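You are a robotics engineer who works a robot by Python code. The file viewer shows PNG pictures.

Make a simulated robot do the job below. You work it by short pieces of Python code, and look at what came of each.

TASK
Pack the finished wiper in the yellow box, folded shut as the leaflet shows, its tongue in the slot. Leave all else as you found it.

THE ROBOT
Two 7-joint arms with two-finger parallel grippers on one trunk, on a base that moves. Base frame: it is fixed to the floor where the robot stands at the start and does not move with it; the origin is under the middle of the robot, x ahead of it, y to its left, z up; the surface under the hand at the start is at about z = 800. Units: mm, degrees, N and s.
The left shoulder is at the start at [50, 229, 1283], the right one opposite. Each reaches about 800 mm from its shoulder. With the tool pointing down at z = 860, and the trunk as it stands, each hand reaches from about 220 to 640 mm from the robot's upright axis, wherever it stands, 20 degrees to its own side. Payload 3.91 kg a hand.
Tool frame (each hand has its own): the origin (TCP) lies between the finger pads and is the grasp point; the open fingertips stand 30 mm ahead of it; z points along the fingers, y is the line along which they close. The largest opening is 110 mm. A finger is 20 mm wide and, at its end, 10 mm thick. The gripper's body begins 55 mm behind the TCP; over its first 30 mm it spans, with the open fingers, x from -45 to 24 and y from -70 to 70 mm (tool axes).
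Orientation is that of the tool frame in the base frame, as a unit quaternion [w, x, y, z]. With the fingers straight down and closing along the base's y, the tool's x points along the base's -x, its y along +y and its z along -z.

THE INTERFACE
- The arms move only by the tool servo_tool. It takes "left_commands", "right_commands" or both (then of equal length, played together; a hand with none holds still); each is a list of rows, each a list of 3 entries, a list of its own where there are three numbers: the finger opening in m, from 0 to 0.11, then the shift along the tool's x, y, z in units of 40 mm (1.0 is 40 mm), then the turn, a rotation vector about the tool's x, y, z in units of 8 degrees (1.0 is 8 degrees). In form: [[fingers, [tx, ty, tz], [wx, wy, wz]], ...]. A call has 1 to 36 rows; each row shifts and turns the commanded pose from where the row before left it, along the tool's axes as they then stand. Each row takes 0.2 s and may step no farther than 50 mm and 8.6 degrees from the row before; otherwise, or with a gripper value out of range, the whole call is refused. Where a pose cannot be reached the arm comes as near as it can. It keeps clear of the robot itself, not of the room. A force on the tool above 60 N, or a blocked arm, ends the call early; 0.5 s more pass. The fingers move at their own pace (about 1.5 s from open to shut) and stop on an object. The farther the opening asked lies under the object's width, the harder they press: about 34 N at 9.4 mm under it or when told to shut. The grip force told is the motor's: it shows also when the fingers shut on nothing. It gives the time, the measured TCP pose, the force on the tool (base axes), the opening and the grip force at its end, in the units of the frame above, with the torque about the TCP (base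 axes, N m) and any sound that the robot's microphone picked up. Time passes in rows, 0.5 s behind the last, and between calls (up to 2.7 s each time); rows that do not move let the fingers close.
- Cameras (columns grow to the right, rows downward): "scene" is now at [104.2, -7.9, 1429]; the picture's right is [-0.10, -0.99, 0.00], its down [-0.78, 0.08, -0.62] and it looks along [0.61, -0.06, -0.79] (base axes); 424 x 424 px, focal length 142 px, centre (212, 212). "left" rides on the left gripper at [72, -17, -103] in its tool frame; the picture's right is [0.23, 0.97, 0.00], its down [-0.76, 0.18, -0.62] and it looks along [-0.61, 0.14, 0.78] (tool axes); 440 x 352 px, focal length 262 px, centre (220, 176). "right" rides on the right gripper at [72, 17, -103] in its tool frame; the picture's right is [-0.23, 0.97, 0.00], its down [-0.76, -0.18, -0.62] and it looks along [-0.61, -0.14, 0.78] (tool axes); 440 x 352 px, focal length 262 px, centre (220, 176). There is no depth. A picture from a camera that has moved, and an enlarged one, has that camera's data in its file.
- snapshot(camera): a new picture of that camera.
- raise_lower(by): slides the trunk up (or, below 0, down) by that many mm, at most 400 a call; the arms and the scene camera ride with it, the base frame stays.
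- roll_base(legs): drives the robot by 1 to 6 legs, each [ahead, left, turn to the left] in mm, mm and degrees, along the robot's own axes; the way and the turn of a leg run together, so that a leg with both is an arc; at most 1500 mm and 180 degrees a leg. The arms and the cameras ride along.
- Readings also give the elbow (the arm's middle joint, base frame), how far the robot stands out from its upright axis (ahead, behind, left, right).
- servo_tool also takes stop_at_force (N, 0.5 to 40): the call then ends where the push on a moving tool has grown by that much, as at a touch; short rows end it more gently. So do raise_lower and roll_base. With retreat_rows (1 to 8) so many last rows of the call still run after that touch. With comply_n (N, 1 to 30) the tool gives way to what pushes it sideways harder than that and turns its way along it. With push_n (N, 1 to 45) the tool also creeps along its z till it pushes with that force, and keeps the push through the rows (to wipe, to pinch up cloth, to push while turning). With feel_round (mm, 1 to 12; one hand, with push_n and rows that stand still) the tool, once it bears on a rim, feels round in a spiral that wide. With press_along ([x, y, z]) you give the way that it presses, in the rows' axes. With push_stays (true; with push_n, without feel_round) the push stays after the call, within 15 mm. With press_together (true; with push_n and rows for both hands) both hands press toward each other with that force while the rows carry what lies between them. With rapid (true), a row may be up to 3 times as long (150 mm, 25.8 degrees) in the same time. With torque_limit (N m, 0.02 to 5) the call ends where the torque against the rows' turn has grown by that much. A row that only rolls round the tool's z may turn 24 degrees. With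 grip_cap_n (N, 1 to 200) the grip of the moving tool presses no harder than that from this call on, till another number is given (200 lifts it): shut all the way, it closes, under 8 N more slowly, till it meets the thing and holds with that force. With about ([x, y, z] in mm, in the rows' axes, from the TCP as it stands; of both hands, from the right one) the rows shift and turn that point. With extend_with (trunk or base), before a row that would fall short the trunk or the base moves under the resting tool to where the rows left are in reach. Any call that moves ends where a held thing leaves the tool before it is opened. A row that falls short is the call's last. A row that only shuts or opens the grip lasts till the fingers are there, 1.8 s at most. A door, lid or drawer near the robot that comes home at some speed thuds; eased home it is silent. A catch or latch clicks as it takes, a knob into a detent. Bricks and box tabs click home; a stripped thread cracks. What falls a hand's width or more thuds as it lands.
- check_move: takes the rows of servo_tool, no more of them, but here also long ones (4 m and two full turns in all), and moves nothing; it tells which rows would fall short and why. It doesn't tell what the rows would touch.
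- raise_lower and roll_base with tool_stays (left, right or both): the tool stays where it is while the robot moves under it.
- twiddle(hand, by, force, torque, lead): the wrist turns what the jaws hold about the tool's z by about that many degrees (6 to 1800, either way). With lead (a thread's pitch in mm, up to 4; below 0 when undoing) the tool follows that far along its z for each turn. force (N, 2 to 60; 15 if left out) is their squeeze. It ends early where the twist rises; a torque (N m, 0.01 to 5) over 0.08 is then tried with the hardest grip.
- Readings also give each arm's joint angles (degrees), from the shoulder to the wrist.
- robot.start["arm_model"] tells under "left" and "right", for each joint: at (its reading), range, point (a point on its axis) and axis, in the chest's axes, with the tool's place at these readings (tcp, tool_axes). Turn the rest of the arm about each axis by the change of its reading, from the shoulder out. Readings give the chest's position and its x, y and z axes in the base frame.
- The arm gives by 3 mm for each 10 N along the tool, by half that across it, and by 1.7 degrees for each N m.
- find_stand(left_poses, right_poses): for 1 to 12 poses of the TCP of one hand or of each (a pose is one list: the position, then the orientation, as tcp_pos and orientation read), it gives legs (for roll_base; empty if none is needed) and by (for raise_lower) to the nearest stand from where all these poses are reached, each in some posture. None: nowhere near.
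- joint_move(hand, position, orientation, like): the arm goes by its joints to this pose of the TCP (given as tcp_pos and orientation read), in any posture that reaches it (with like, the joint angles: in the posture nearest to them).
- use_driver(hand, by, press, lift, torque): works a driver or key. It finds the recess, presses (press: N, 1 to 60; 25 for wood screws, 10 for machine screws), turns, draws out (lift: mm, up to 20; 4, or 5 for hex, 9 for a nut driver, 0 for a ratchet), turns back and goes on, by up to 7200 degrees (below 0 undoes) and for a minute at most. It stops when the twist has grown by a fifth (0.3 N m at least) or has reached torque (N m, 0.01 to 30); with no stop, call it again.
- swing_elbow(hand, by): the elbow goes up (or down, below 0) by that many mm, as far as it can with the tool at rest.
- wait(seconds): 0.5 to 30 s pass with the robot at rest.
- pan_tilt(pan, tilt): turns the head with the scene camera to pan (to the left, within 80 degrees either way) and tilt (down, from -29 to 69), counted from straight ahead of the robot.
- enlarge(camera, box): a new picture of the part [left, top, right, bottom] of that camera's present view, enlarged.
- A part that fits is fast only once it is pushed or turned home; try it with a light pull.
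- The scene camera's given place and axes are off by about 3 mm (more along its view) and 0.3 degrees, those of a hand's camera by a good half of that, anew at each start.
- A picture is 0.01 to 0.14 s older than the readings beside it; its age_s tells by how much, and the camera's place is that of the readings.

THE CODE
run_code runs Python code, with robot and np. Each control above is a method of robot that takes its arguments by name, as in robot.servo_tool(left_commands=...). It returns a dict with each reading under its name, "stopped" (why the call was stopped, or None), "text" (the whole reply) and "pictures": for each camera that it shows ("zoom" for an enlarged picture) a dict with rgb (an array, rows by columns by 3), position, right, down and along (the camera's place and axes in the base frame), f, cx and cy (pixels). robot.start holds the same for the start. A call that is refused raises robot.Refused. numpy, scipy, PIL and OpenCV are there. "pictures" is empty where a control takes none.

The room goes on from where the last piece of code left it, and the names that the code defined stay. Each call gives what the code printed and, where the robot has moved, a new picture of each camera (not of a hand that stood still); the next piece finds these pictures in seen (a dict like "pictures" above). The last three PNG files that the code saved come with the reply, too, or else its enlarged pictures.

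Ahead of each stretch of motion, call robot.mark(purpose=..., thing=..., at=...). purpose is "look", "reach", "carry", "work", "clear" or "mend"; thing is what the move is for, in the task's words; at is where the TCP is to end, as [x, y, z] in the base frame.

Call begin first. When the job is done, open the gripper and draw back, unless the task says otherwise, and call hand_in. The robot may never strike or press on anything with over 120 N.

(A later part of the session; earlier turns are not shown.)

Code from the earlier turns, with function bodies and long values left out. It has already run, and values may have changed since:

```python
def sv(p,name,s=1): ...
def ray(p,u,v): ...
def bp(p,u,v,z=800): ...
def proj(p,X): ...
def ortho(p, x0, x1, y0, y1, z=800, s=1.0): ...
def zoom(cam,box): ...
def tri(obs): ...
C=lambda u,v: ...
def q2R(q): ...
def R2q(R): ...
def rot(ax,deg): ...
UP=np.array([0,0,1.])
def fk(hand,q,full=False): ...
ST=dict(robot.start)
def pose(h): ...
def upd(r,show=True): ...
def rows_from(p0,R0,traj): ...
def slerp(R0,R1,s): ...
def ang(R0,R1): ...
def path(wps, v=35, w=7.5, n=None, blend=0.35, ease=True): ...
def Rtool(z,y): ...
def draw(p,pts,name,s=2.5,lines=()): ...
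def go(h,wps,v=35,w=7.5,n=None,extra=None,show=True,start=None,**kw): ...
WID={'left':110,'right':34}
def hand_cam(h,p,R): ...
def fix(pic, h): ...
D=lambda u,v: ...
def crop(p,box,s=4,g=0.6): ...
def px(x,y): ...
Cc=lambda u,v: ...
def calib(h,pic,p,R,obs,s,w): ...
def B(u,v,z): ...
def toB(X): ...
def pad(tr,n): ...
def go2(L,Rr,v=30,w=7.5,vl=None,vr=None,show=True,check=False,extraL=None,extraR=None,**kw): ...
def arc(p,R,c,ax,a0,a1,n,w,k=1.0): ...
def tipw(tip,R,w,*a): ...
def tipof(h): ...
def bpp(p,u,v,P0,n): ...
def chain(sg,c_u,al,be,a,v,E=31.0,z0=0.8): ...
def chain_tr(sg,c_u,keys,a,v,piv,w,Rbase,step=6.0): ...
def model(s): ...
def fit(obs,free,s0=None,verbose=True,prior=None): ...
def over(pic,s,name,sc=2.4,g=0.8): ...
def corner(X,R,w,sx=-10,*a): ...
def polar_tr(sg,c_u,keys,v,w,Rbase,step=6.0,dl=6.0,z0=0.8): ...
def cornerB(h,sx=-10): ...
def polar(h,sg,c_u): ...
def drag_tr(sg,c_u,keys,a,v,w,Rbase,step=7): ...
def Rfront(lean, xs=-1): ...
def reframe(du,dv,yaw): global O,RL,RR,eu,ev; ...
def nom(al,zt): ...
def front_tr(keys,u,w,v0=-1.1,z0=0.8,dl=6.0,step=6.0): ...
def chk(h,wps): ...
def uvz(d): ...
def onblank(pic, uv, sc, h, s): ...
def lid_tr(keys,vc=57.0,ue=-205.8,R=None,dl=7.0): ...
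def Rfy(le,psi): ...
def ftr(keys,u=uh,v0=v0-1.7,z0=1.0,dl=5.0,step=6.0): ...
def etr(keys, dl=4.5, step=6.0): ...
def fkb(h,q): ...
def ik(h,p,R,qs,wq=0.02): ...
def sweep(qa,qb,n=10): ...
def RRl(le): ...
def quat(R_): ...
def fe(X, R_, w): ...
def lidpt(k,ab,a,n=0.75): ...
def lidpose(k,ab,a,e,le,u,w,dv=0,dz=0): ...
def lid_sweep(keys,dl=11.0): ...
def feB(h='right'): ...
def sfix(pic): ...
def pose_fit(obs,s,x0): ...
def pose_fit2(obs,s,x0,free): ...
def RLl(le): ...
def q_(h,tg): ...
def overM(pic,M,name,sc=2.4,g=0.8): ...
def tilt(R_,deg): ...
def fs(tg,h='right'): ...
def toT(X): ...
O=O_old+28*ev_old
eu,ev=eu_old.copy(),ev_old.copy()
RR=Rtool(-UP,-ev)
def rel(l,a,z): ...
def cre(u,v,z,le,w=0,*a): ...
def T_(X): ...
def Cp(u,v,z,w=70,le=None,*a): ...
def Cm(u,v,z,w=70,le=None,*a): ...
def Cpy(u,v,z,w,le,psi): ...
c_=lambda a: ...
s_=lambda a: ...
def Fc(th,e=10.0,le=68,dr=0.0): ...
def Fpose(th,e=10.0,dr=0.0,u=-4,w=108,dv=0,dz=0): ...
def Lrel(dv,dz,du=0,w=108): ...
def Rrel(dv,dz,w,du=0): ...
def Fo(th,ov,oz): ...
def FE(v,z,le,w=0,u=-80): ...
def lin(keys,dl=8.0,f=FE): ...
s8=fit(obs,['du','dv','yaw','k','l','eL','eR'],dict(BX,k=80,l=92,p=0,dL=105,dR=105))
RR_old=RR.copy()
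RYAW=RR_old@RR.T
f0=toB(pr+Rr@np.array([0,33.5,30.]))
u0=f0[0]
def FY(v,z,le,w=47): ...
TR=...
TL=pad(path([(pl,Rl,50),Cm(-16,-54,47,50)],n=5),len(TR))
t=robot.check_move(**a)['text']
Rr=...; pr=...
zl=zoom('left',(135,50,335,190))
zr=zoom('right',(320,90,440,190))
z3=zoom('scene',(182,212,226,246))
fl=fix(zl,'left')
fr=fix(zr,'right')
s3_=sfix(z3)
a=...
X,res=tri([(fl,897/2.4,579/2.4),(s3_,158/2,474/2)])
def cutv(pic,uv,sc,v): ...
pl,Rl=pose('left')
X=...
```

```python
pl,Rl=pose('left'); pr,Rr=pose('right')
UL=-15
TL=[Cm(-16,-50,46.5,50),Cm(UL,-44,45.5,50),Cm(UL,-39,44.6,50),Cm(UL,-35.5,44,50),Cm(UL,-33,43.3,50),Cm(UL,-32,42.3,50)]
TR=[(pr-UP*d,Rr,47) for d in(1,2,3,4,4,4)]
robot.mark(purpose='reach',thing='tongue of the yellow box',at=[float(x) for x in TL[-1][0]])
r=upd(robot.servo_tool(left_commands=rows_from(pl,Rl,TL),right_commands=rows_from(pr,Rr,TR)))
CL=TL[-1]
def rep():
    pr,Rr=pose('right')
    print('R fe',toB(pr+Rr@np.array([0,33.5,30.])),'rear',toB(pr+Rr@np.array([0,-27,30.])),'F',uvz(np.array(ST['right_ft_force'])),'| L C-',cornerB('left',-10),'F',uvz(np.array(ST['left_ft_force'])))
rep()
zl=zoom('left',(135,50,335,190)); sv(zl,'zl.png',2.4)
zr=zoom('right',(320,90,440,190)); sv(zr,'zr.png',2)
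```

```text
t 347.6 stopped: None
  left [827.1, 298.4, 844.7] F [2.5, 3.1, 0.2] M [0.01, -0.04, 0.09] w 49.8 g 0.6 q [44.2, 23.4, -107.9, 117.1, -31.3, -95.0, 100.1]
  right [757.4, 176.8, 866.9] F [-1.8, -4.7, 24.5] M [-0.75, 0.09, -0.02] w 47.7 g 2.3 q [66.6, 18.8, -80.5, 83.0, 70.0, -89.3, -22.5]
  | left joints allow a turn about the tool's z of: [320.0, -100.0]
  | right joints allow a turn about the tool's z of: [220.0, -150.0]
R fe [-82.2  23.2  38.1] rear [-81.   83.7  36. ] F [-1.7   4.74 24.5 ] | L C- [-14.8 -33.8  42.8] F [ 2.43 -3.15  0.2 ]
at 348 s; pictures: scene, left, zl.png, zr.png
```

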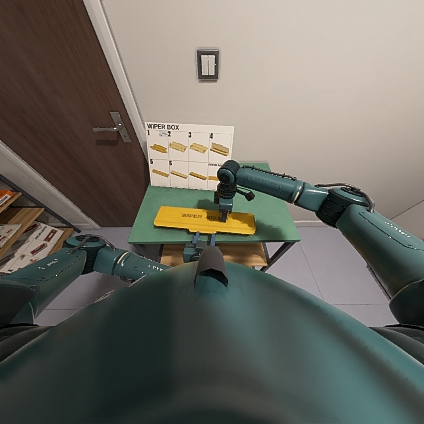

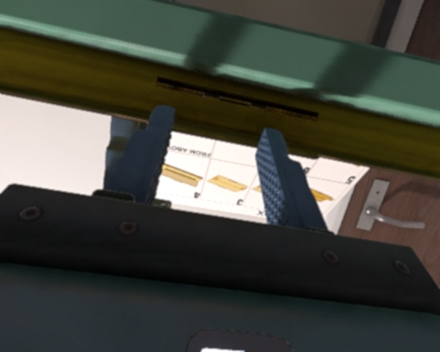

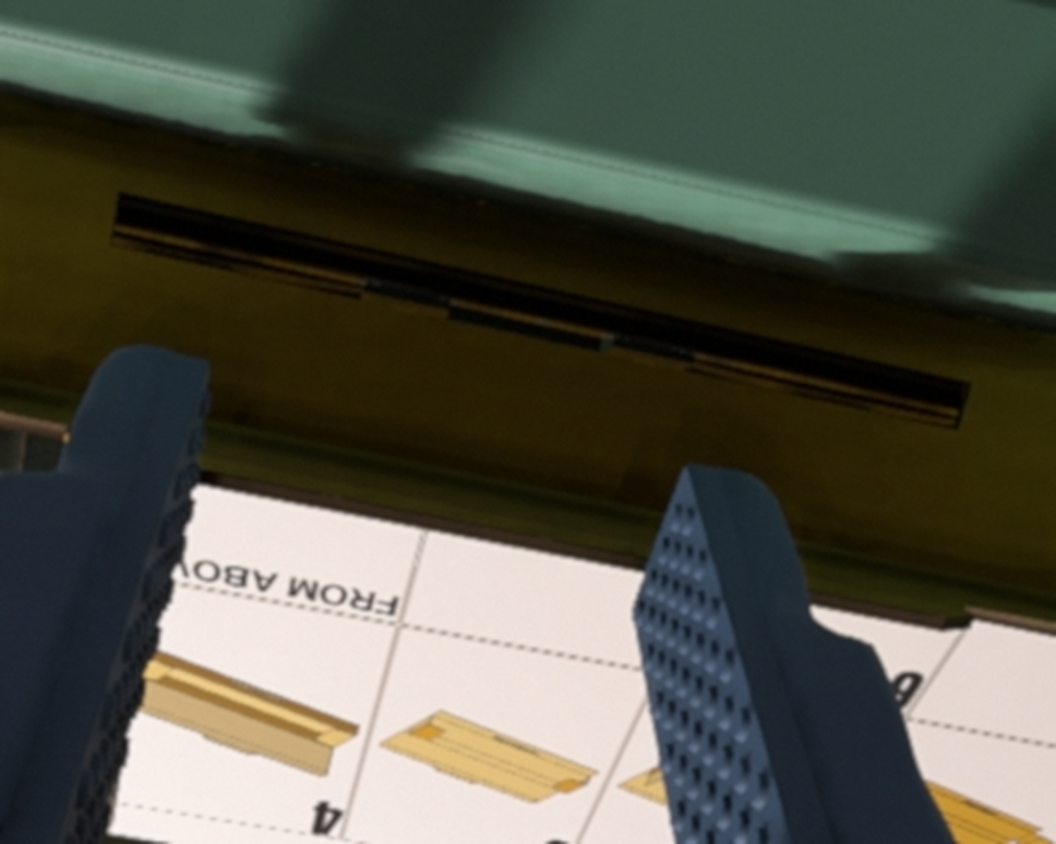

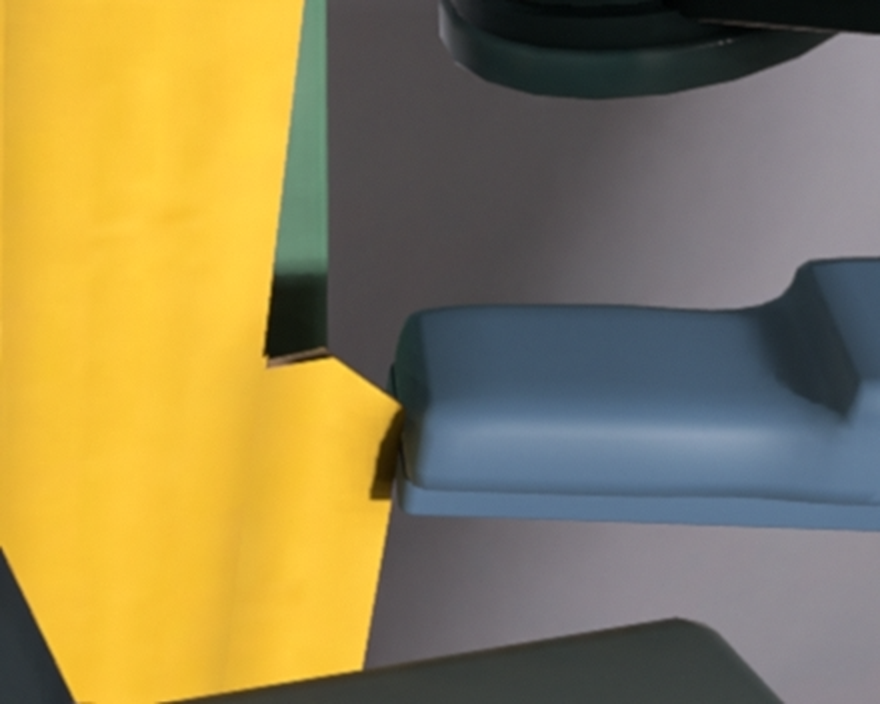

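```python
pl,Rl=pose('left'); pr,Rr=pose('right')
def runLR(Lk,Rk=None,w=50,u=None,**kw):
    # Lk: commanded C- points (v,z); Rk: right hand's steps (dv,dz) from where it is
    global CL
    pr,Rr=pose('right')
    TL=[Cm(UL if u is None else u,k[0],k[1],k[2] if len(k)>2 else w) for k in Lk]
    a=dict(left_commands=rows_from(CL[0],CL[1],TL))
    if Rk is not None:
        Rk=list(Rk)+[Rk[-1]]*(len(Lk)-len(Rk))
        a['right_commands']=rows_from(pr,Rr,[(pr+k[0]*ev+k[1]*UP,Rr,WID['right']) for k in Rk])
    r=upd(robot.servo_tool(**a,**kw),False); CL=TL[-1]; WID['left']=TL[-1][2]
    print('t',r['time_s'],r['stopped'],[l for l in r['text'].split('\n') if 'ound' in l or 'click' in l]); rep(); return r
def look():
    global zl,zr,z3
    zl=zoom('left',(135,50,335,190)); sv(zl,'zl.png',2.4)
    zr=zoom('right',(300,80,440,200)); sv(zr,'zr.png',2)
Lk=[(-32.4,39.5),(-32.9,36),(-32.9,32.3),(-32,28.8),(-30.5,26),(-28.3,24.2),(-26,24.2),(-26,24.2)]
robot.mark(purpose='work',thing='tongue of the yellow box: fold it',at=[float(x) for x in Cm(UL,*Lk[-1])[0]])
r=runLR(Lk,[(-1,0),(-2.2,0),(-3.5,0),(-4.5,0),(-5,0)])
look()
```

```text
t 349.3 None []
R fe [-80.5  19.3  38.2] rear [-79.4  79.7  36.3] F [-2.76  6.56 21.5 ] | L C- [-15.3 -28.2  24.3] F [ 2.87 -5.96  1.2 ]
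at 349 s; pictures: scene, right, left, zl.png, zr.png
```

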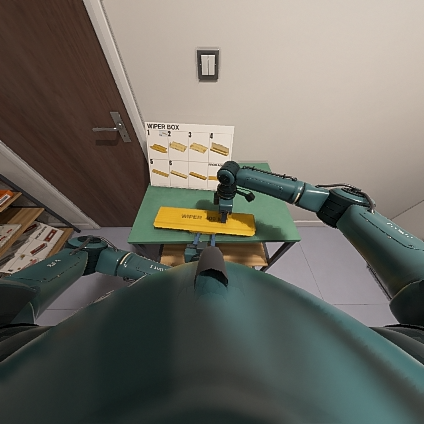

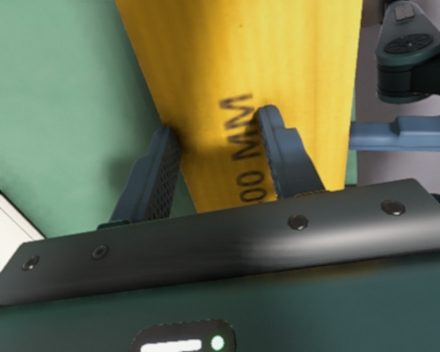

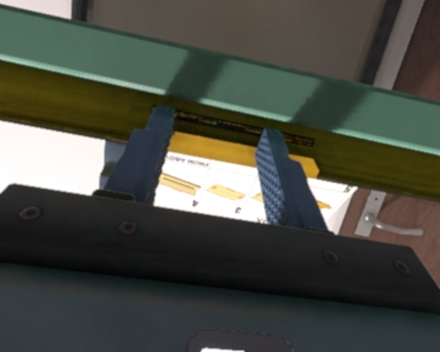

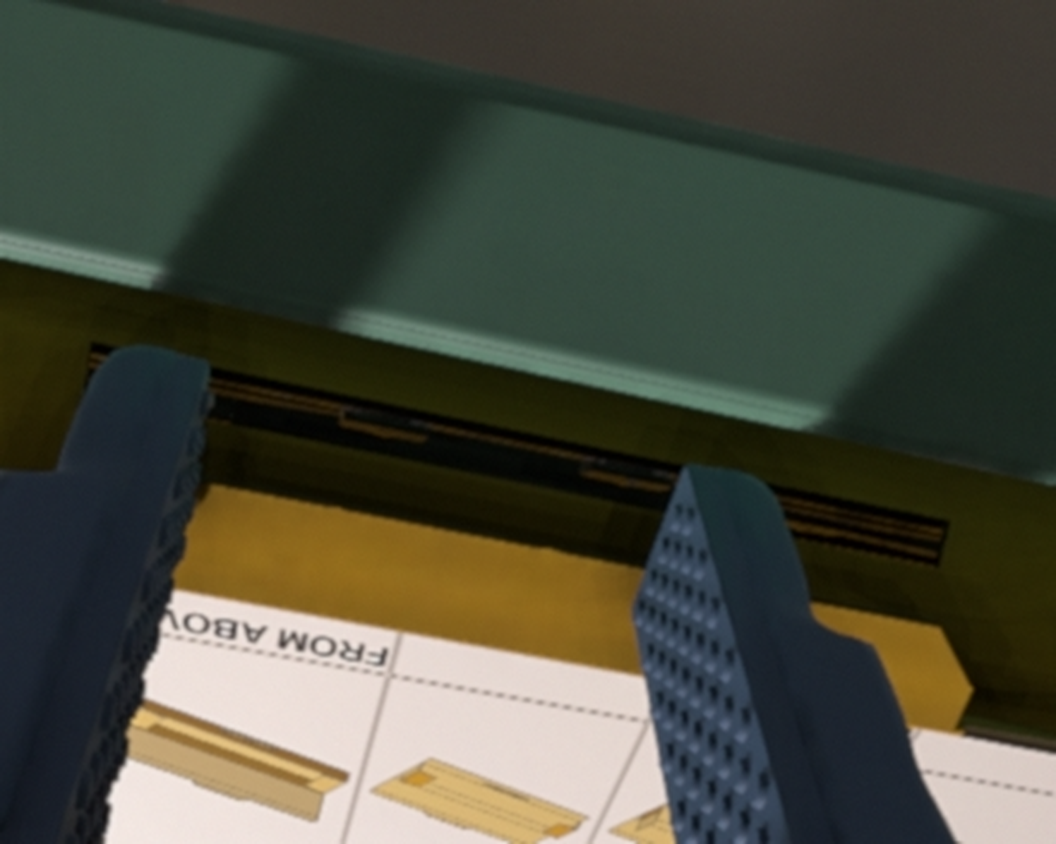

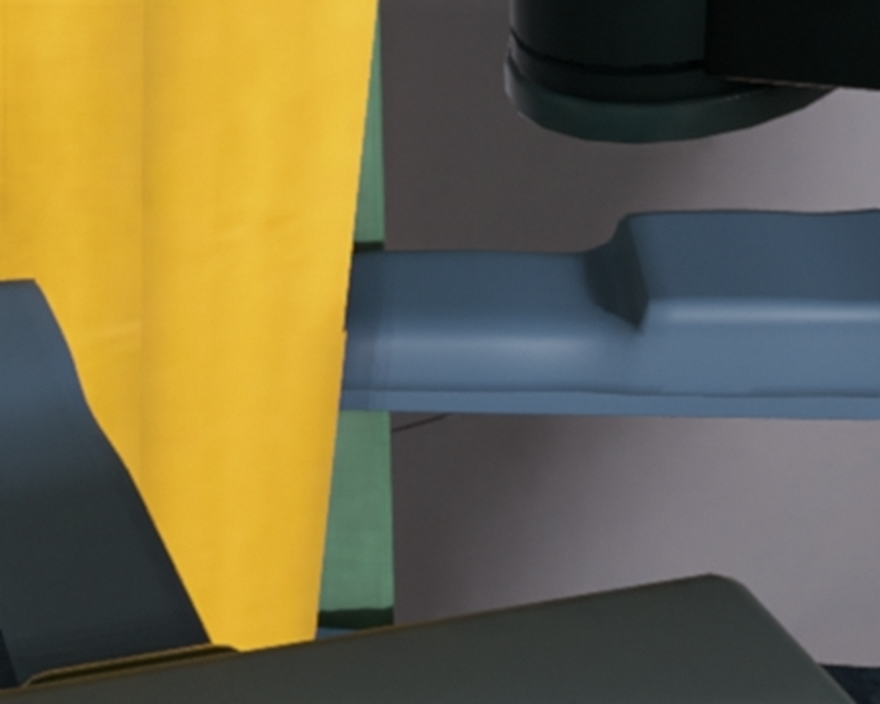

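```python
fl=fix(zl,'left'); fr=fix(zr,'right')
def cutu(pic,uv,sc,u):
    d=ray(pic,uv[0]/sc,uv[1]/sc); t=(u-(pic['position']-O)@eu)/(d@eu); return toB(pic['position']+t*d)
def edge2(pa,la,sa,pb,lb,sb,us=(-50,0,50)):
    # a line seen in two pictures: its v,z at some u
    N=[];D=[]
    for p,l,s in((pa,la,sa),(pb,lb,sb)):
        n=np.cross(ray(p,l[0][0]/s,l[0][1]/s),ray(p,l[1][0]/s,l[1][1]/s)); N.append(n); D.append(n@p['position'])
    return [toB(np.linalg.solve(np.array(N+[eu]),np.array(D+[u+O@eu]))) for u in us]
print('T crease',edge2(fl,((175,590),(957,731)),2.4,fr,((378,0),(316,638)),2))
print('T0R',cutu(fr,(345,331),2,-55.4))
for v in(-30,-27,-24): print(v,'tip',cutv(fl,(430,526),2.4,v),'T2L',cutv(fl,(939,625),2.4,v),'T1L',cutv(fl,(973,690),2.4,v),'T0L',cutv(fl,(957,731),2.4,v))
print('slot',[cutv(fl,uv,2.4,-2) for uv in((92,343),(948,521),(940,565))])
for z in(36,38): print('P crease',[toB(bp(fr,uv[0]/2,uv[1]/2,800+z)) for uv in((141,5),(145,400))])
```

```text
T crease [array([-50. , -26.6,  31. ]), array([  0. , -27.3,  30.5]), array([ 50. , -27.9,  30.1])]
T0R [-55.4 -26.   32.1]
-30 tip [-13.4 -30.   17.9] T2L [ 46.4 -30.   17.7] T1L [ 52.9 -30.   24.4] T0L [ 52.6 -30.   29.6]
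-27 tip [-13.1 -27.   18.4] T2L [ 47.9 -27.   18.2] T1L [ 54.5 -27.   25. ] T0L [ 54.2 -27.   30.2]
-24 tip [-12.8 -24.   18.8] T2L [ 49.4 -24.   18.6] T1L [ 56.1 -24.   25.5] T0L [ 55.8 -24.   30.9]
slot [array([-55.7,  -2. ,   8. ]), array([57.2, -2. ,  7.8]), array([58. , -2. , 13.7])]
P crease [array([-96. ,  -3.6,  36. ]), array([-54.4,  -4.4,  36. ])]
P crease [array([-96.8,  -3. ,  38. ]), array([-55.9,  -3.8,  38. ])]
at 349 s; pictures: none, as the robot has not moved
```

```python
Lk=[(-25,26.3),(-24,29.3),(-23.1,33),(-22.4,37),(-21.9,41),(-21.7,44.5),(-21.7,46.5),(-21.7,46.5)]
robot.mark(purpose='work',thing='tongue of the yellow box: fold it',at=[float(x) for x in Cm(UL,*Lk[-1])[0]])
r=runLR(Lk)
look()
```

```text
t 351.2 None []
R fe [-80.6  19.2  39. ] rear [-79.7  79.6  36.2] F [-0.67 10.72 22.3 ] | L C- [-14.6 -26.3  42.1] F [-1.31 -9.67 -5.1 ]
at 352 s; pictures: scene, left, zl.png, zr.png
```

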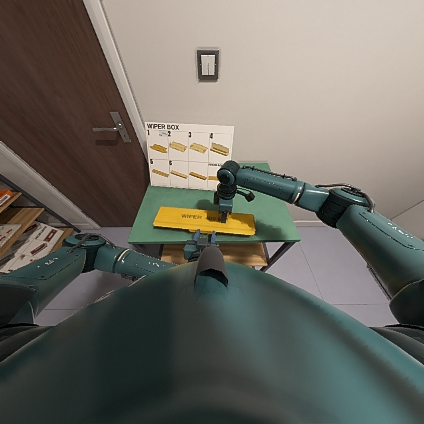

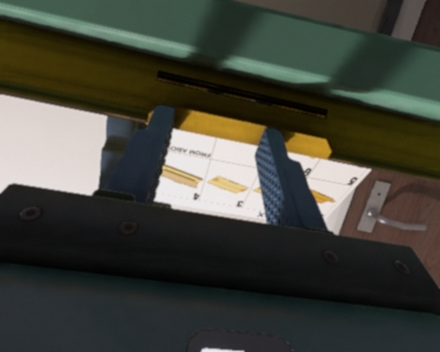

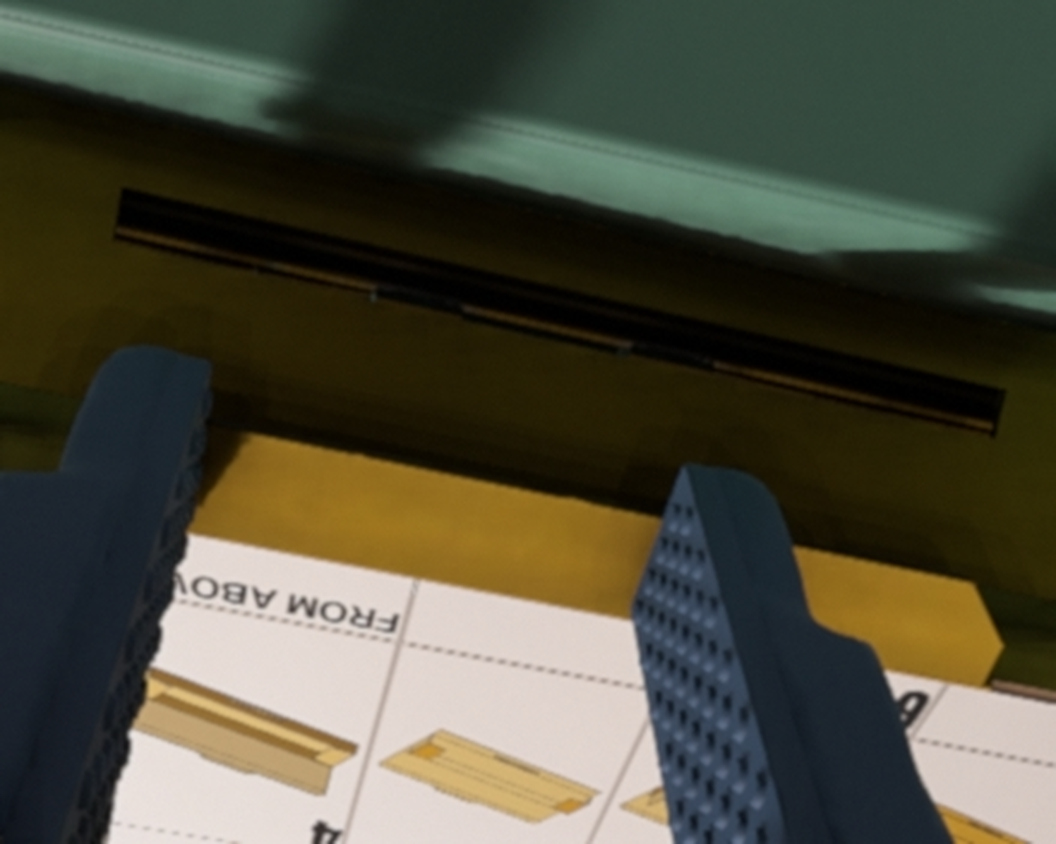

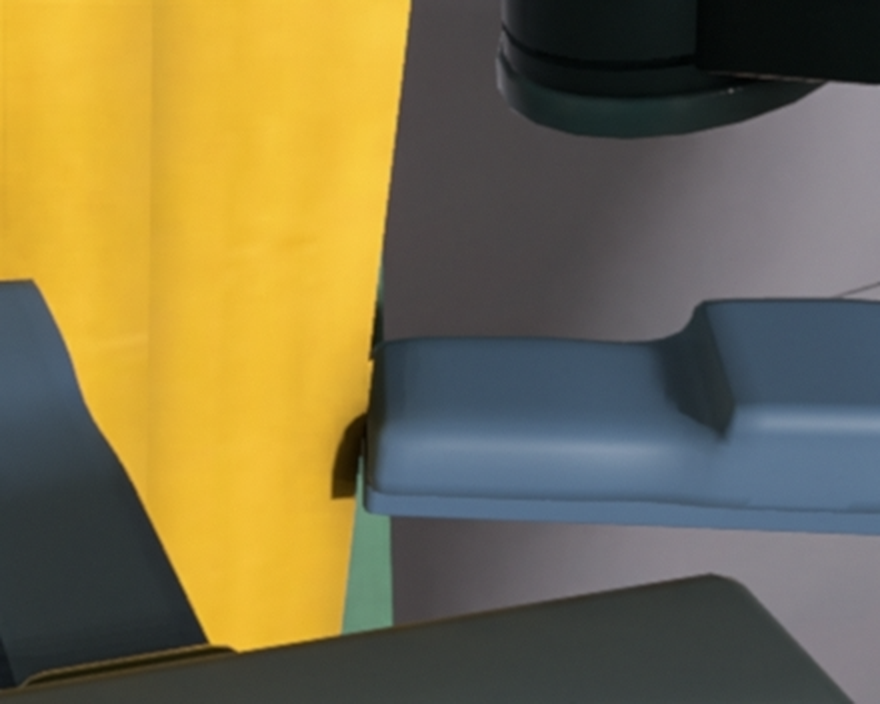

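```python
Lk=[(-25,44.5),(-29,42),(-33,38.5),(-37,34.5),(-39,31.5),(-39,30.5)]
robot.mark(purpose='mend',thing='tongue of the yellow box: take it nearer its edge',at=[float(x) for x in Cm(UL,*Lk[-1])[0]])
r=runLR(Lk,[(0.5,0),(1.5,0),(2,0)])
look()
```

```text
t 353.5 None []
R fe [-80.7  16.3  38.3] rear [-79.7  76.7  35.6] F [-1.7   0.24 22.9 ] | L C- [-14.4 -38.8  30.8] F [-0.49  0.51 -0.4 ]
at 354 s; pictures: scene, left, zl.png, zr.png
```

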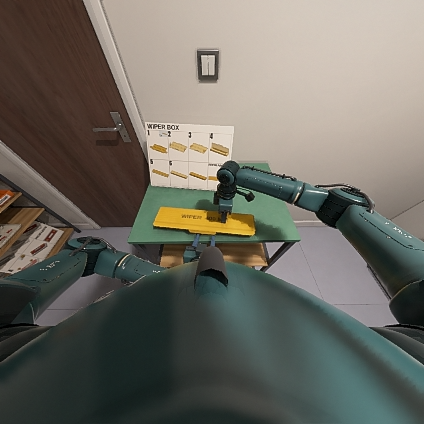

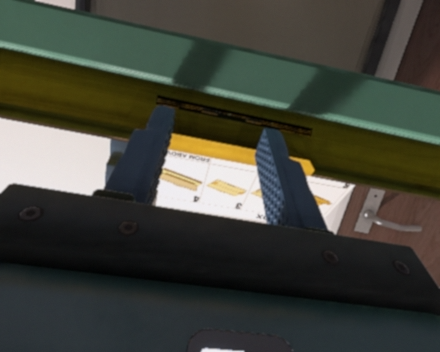

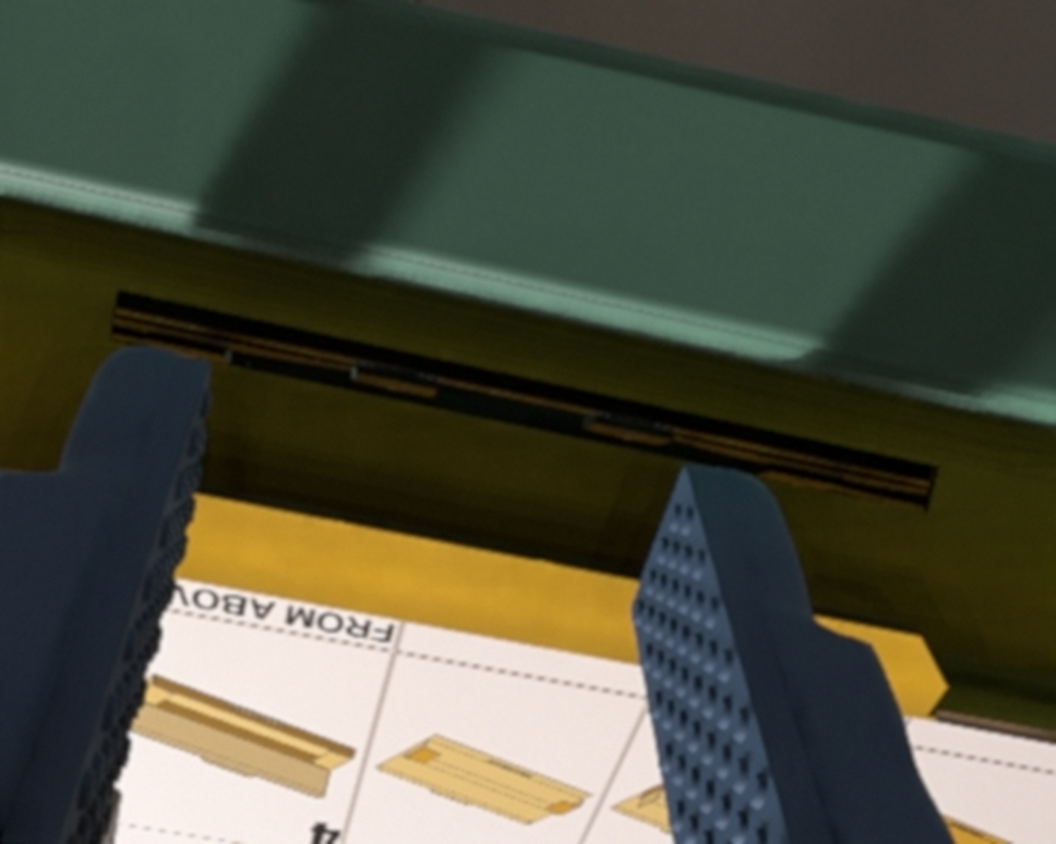

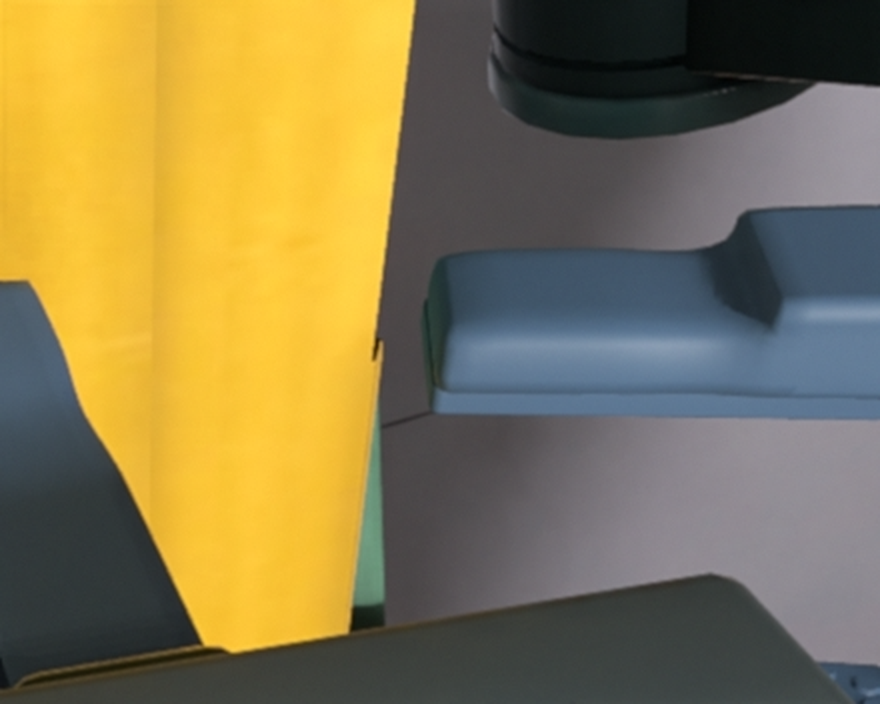

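```python
fl=fix(zl,'left'); fr=fix(zr,'right')
print('T crease',edge2(fl,((178,579),(935,718)),2.4,fr,((414,0),(349,630)),2))
print('T0R',cutu(fr,(374,358),2,-55.4),'T1R',cutu(fr,(380,341),2,-55.4))
for v in(-36,-33,-30): print(v,'tip',cutv(fl,(430,536),2.4,v),'T2L',cutv(fl,(921,635),2.4,v),'T1L',cutv(fl,(948,687),2.4,v),'T0L',cutv(fl,(935,718),2.4,v))
pl,Rl=pose('left')
for nm,X in(('C- right inner',pl+Rl@np.array([-10,-24.75,30])),('C+ right inner',pl+Rl@np.array([10,-24.75,30]))):
    print(nm,toB(X),np.round(proj(fr,X)*2))
print('C- seen',cutu(fr,(433,411),2,-39.5), 'line',cutu(fr,(880,417),2,-39.5))
for z in(36,38): print('P crease',[toB(bp(fr,uv[0]/2,uv[1]/2,800+z)) for uv in((156,5),(150,400))])
```

```text
T crease [array([-50. , -27.8,  38.2]), array([  0. , -28.9,  37.7]), array([ 50. , -29.9,  37.1])]
T0R [-55.4 -26.7  39.7] T1R [-55.4 -28.4  37.1]
-36 tip [-13.  -36.   26.1] T2L [ 46.5 -36.   26.3] T1L [ 51.7 -36.   31.8] T0L [ 51.4 -36.   35.8]
-33 tip [-12.7 -33.   26.6] T2L [ 47.9 -33.   26.7] T1L [ 53.3 -33.   32.3] T0L [ 52.9 -33.   36.4]
-30 tip [-12.4 -30.   27. ] T2L [ 49.4 -30.   27.2] T1L [ 54.8 -30.   32.9] T0L [ 54.5 -30.   37.1]
C- right inner [-39.1 -38.8  30.7] [436. 418.]
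C+ right inner [-39.1 -46.4  12.2] [427. 321.]
C- seen [-39.5 -38.9  29.9] line [-39.5 -75.8  44.8]
P crease [array([-94.9,  -5.8,  36. ]), array([-53. ,  -5.7,  36. ])]
P crease [array([-95.7,  -5.1,  38. ]), array([-54.5,  -5.1,  38. ])]
at 354 s; pictures: none, as the robot has not moved
```

```python
Lk=[(-36,29),(-33,28),(-30,27.4),(-27,27),(-24,27.2),(-21.3,28),(-19.2,29.8),(-19.2,29.8)]
robot.mark(purpose='work',thing='tongue of the yellow box: fold it',at=[float(x) for x in Cm(UL,*Lk[-1])[0]])
r=runLR(Lk)
look()
```

```text
t 355.3 None []
R fe [-80.2  18.   39.2] rear [-79.2  78.4  36.5] F [-0.73  3.42 22.  ] | L C- [-14.4 -20.2  29.6] F [ 0.44 -2.71 -2.3 ]
at 356 s; pictures: scene, left, zl.png, zr.png
```

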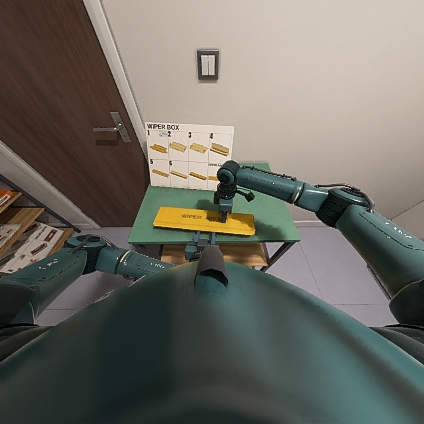

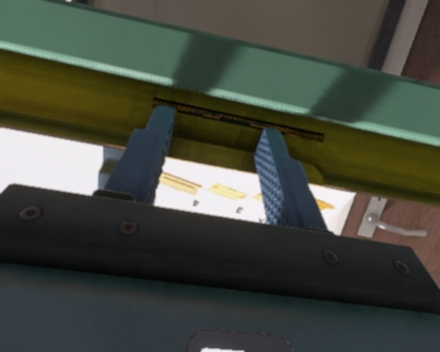

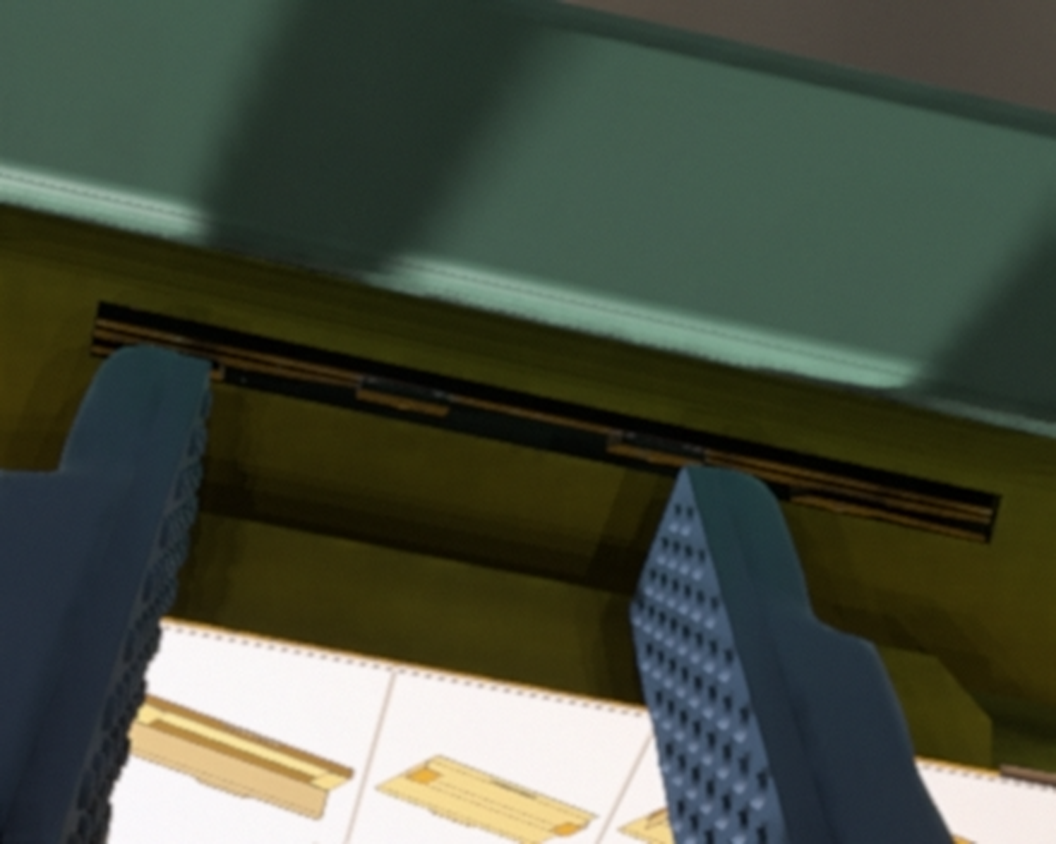

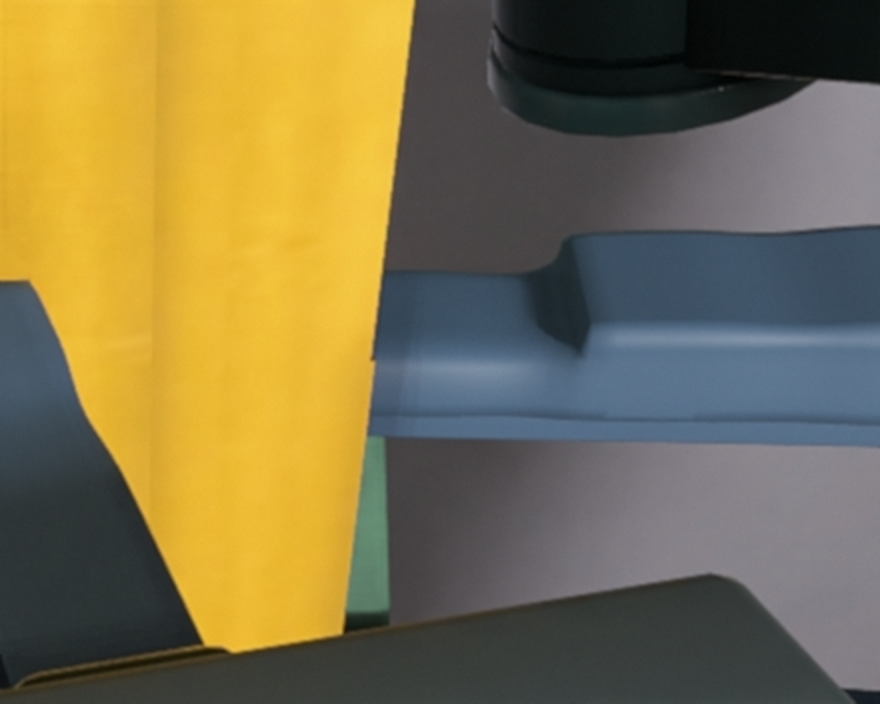

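```python
Lk=[(-18.4,32.3),(-17.6,35),(-17.1,38),(-17,40.5),(-17,42),(-17,42),(-17,42)]
robot.mark(purpose='work',thing='tongue of the yellow box: fold it',at=[float(x) for x in Cm(UL,*Lk[-1])[0]])
r=runLR(Lk)
look()
```

```text
t 357.0 None []
R fe [-80.5  17.2  40.1] rear [-79.5  77.6  36.4] F [-0.4   4.81 25.3 ] | L C- [-14.2 -17.7  40.2] F [-0.03 -1.4  -8.  ]
at 357 s; pictures: scene, left, zl.png, zr.png
```

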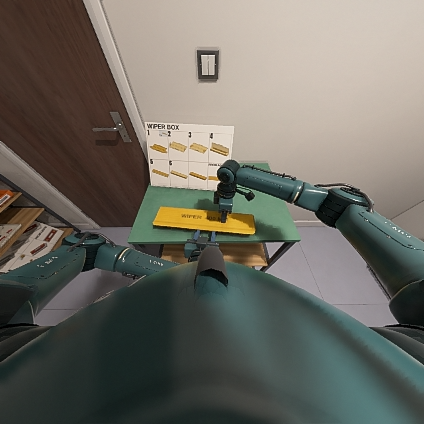

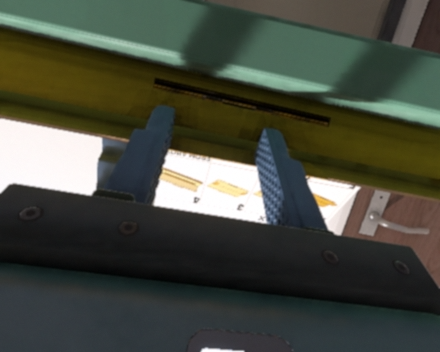

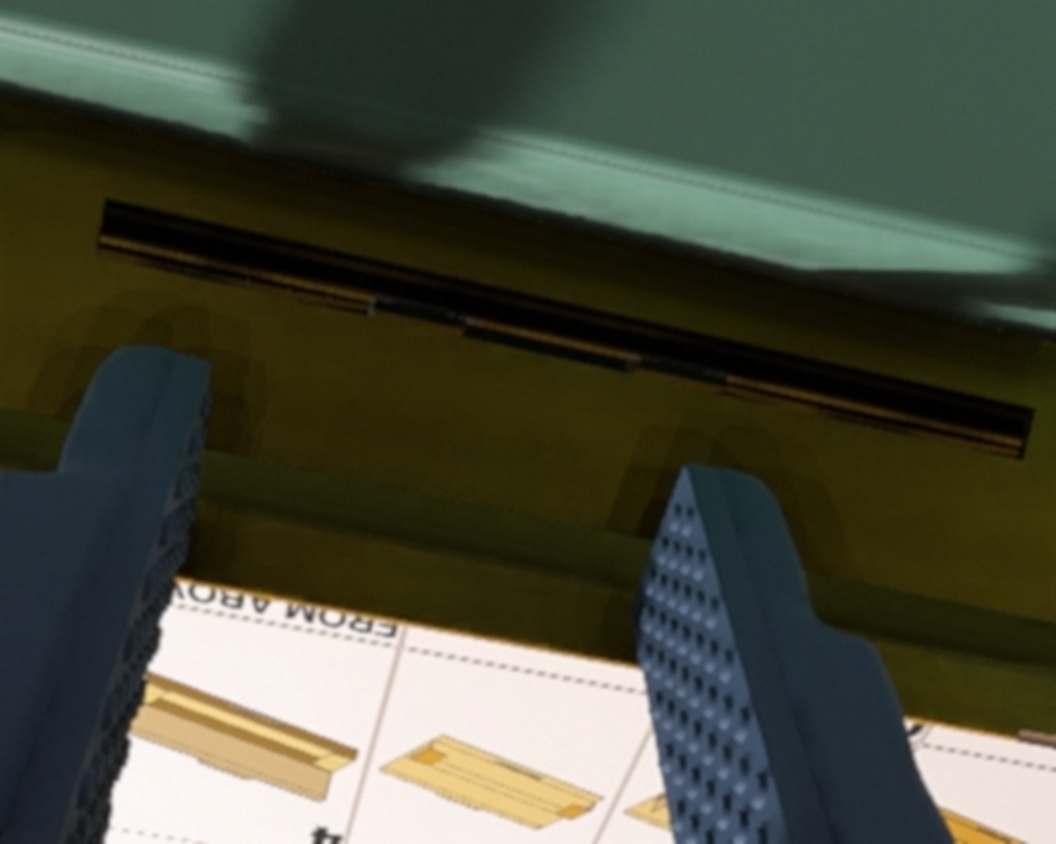

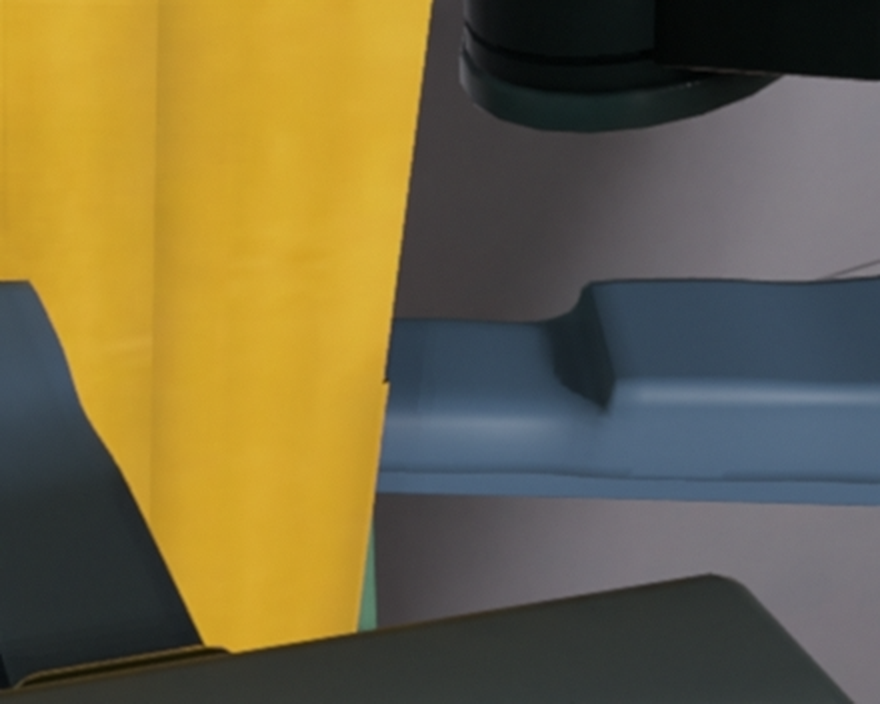

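```python
Lk=[(-17.4,38.5),(-18.4,34),(-20.3,30),(-23.5,27.6),(-27.5,27),(-31.5,28),(-34.5,32),(-35.5,37),(-35,41.5),(-34.5,43.5)]
robot.mark(purpose='reach',thing='front flap of the lid',at=[float(x) for x in Cm(UL,*Lk[-1])[0]])
r=runLR(Lk)
```

```text
t 359.3 None []
R fe [-81.4  17.1  37.8] rear [-80.2  77.5  35.3] F [-1.87  1.54 22.  ] | L C- [-14.6 -34.4  44.3] F [-0.  -0.1  0.8]
at 359 s; pictures: scene, left
```

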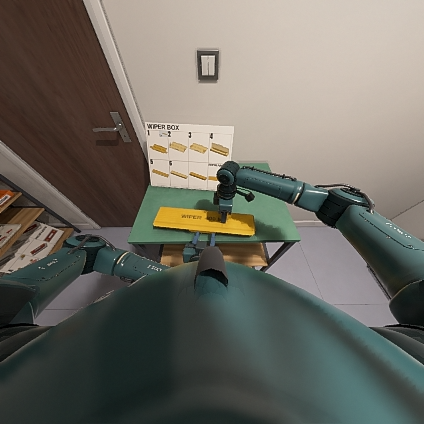

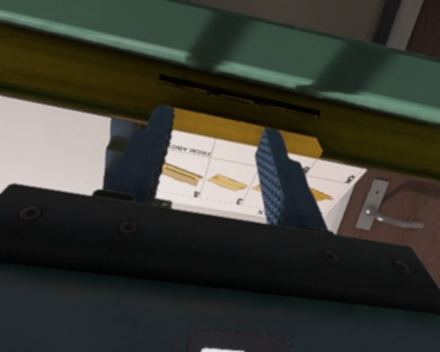

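```python
look()
zq=zoom('left',(290,120,350,180)); sv(zq,'zq.png',2)
```

```text
at 359 s; pictures: zl.png, zr.png, zq.png
```

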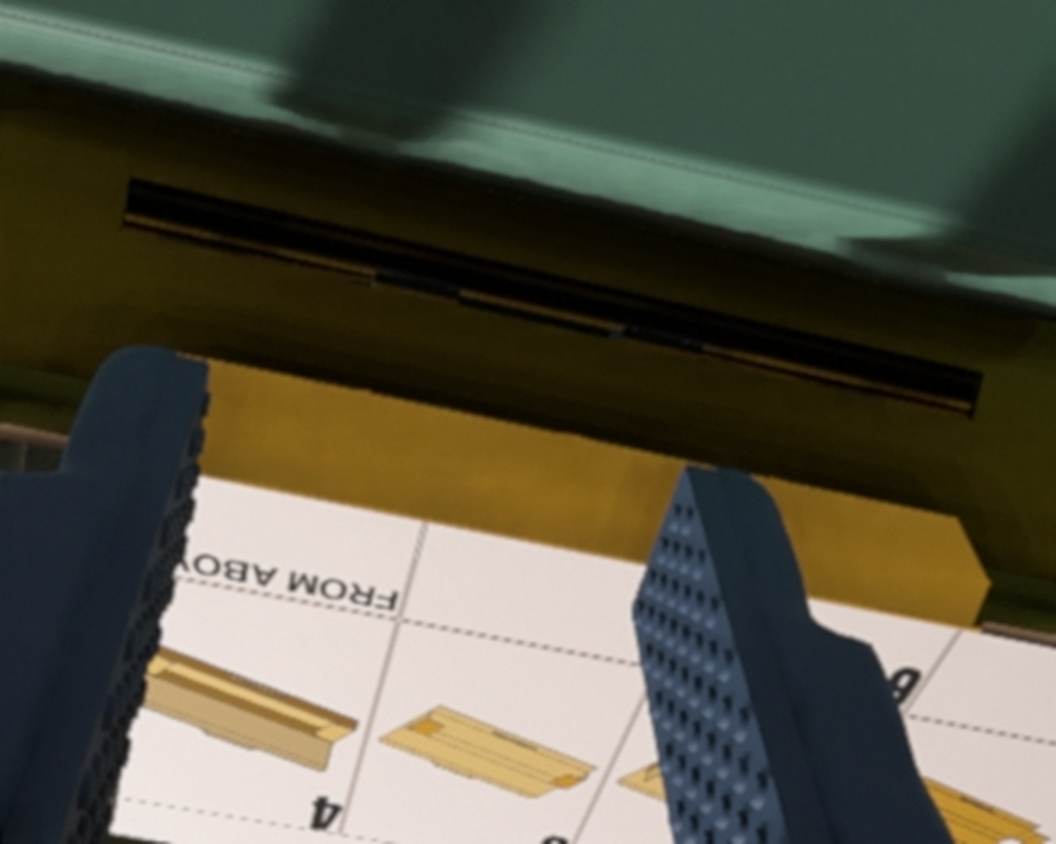

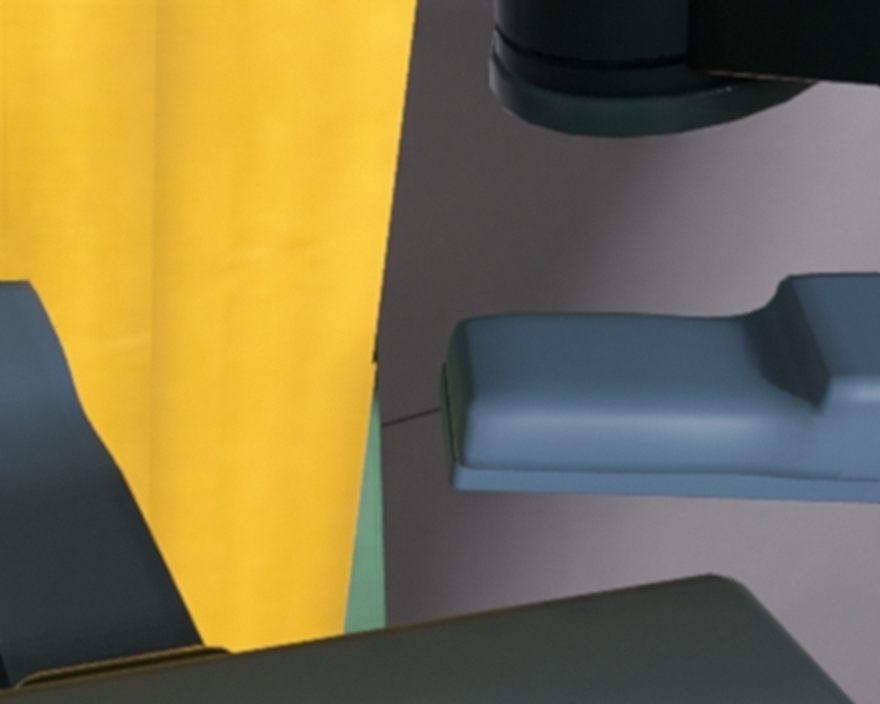

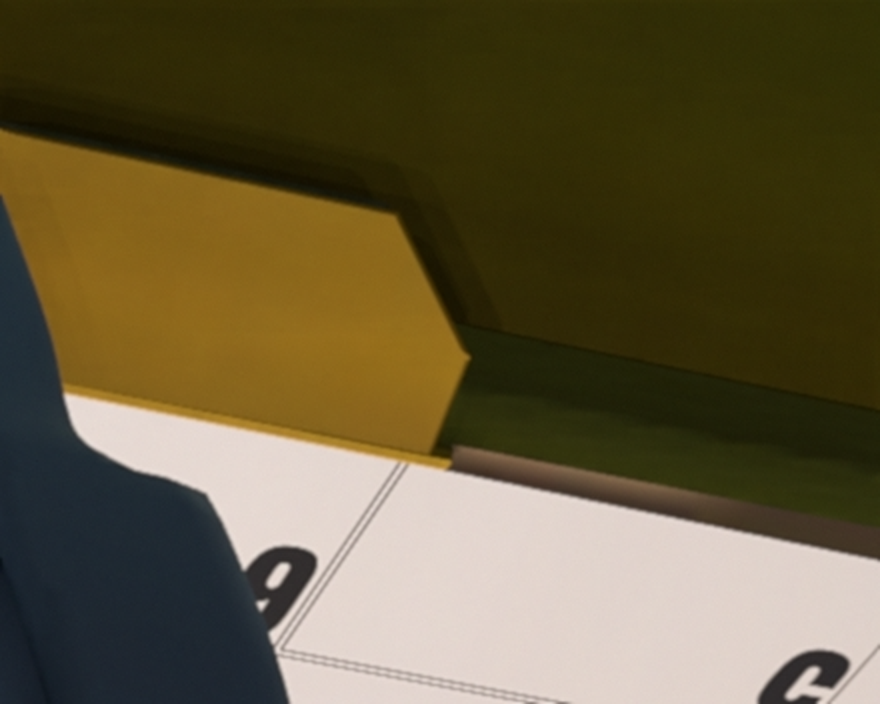

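```python
fl=fix(zl,'left'); fr=fix(zr,'right'); fq=fix(zq,'left')
print('T crease top',edge2(fl,((200,476),(980,633)),2.4,fr,((416,0),(345,630)),2))
for v in(-32,-30,-28,-26,-24): print(v,'T2L',cutv(fq,(399,213),2,v),'T1L',cutv(fq,(470,357),2,v),'T0L',cutv(fq,(431,452),2,v),'P',cutv(fq,(452,468),2,v))
print('slot',[cutv(fl,uv,2.4,-2) for uv in((131,177),(123,224),(982,372),(973,417))])
print('F top',[cutv(fq,uv,2,-3) for uv in((460,322),(878,410))], 'F bottom',cutv(fl,(100,85),2.4,0),cutv(fl,(1000,310),2.4,0))
for z in(36,38): print('P crease',[toB(bp(fr,uv[0]/2,uv[1]/2,800+z)) for uv in((156,5),(152,400))])
z3=zoom('scene',(182,212,226,246)); sv(z3,'z3.png',2)
z1=zoom('scene',(148,208,173,233)); sv(z1,'z1.png',2)
z2=zoom('scene',(240,214,265,239)); sv(z2,'z2.png',2)
```

```text
T crease top [array([-50. , -28. ,  37.1]), array([  0. , -28.5,  36.9]), array([ 50. , -29. ,  36.7])]
-32 T2L [ 47.  -32.   23.9] T1L [ 53.2 -32.   30.3] T0L [ 52.8 -32.   35.6] P [ 54.2 -32.   36.3]
-30 T2L [ 48. -30.  24.] T1L [ 54.3 -30.   30.5] T0L [ 53.9 -30.   35.9] P [ 55.3 -30.   36.5]
-28 T2L [ 49.  -28.   24.1] T1L [ 55.3 -28.   30.7] T0L [ 54.9 -28.   36.2] P [ 56.4 -28.   36.8]
-26 T2L [ 49.9 -26.   24.2] T1L [ 56.4 -26.   30.9] T0L [ 56.  -26.   36.5] P [ 57.4 -26.   37.1]
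-24 T2L [ 50.9 -24.   24.3] T1L [ 57.5 -24.   31.2] T0L [ 57.  -24.   36.7] P [ 58.5 -24.   37.4]
slot [array([-54.3,  -2. ,   6.6]), array([-54.5,  -2. ,  12.1]), array([58.6, -2. ,  6.3]), array([59.3, -2. , 12.2])]
F top [array([67.2, -3. , 31.3]), array([96.1, -3. , 31.3])] F bottom [-59.8  -0.   -3.1] [59.3 -0.  -2. ]
P crease [array([-93.6,  -5.5,  36. ]), array([-51.8,  -5.8,  36. ])]
P crease [array([-94.5,  -4.9,  38. ]), array([-53.3,  -5.1,  38. ])]
at 359 s; pictures: z3.png, z1.png, z2.png
```

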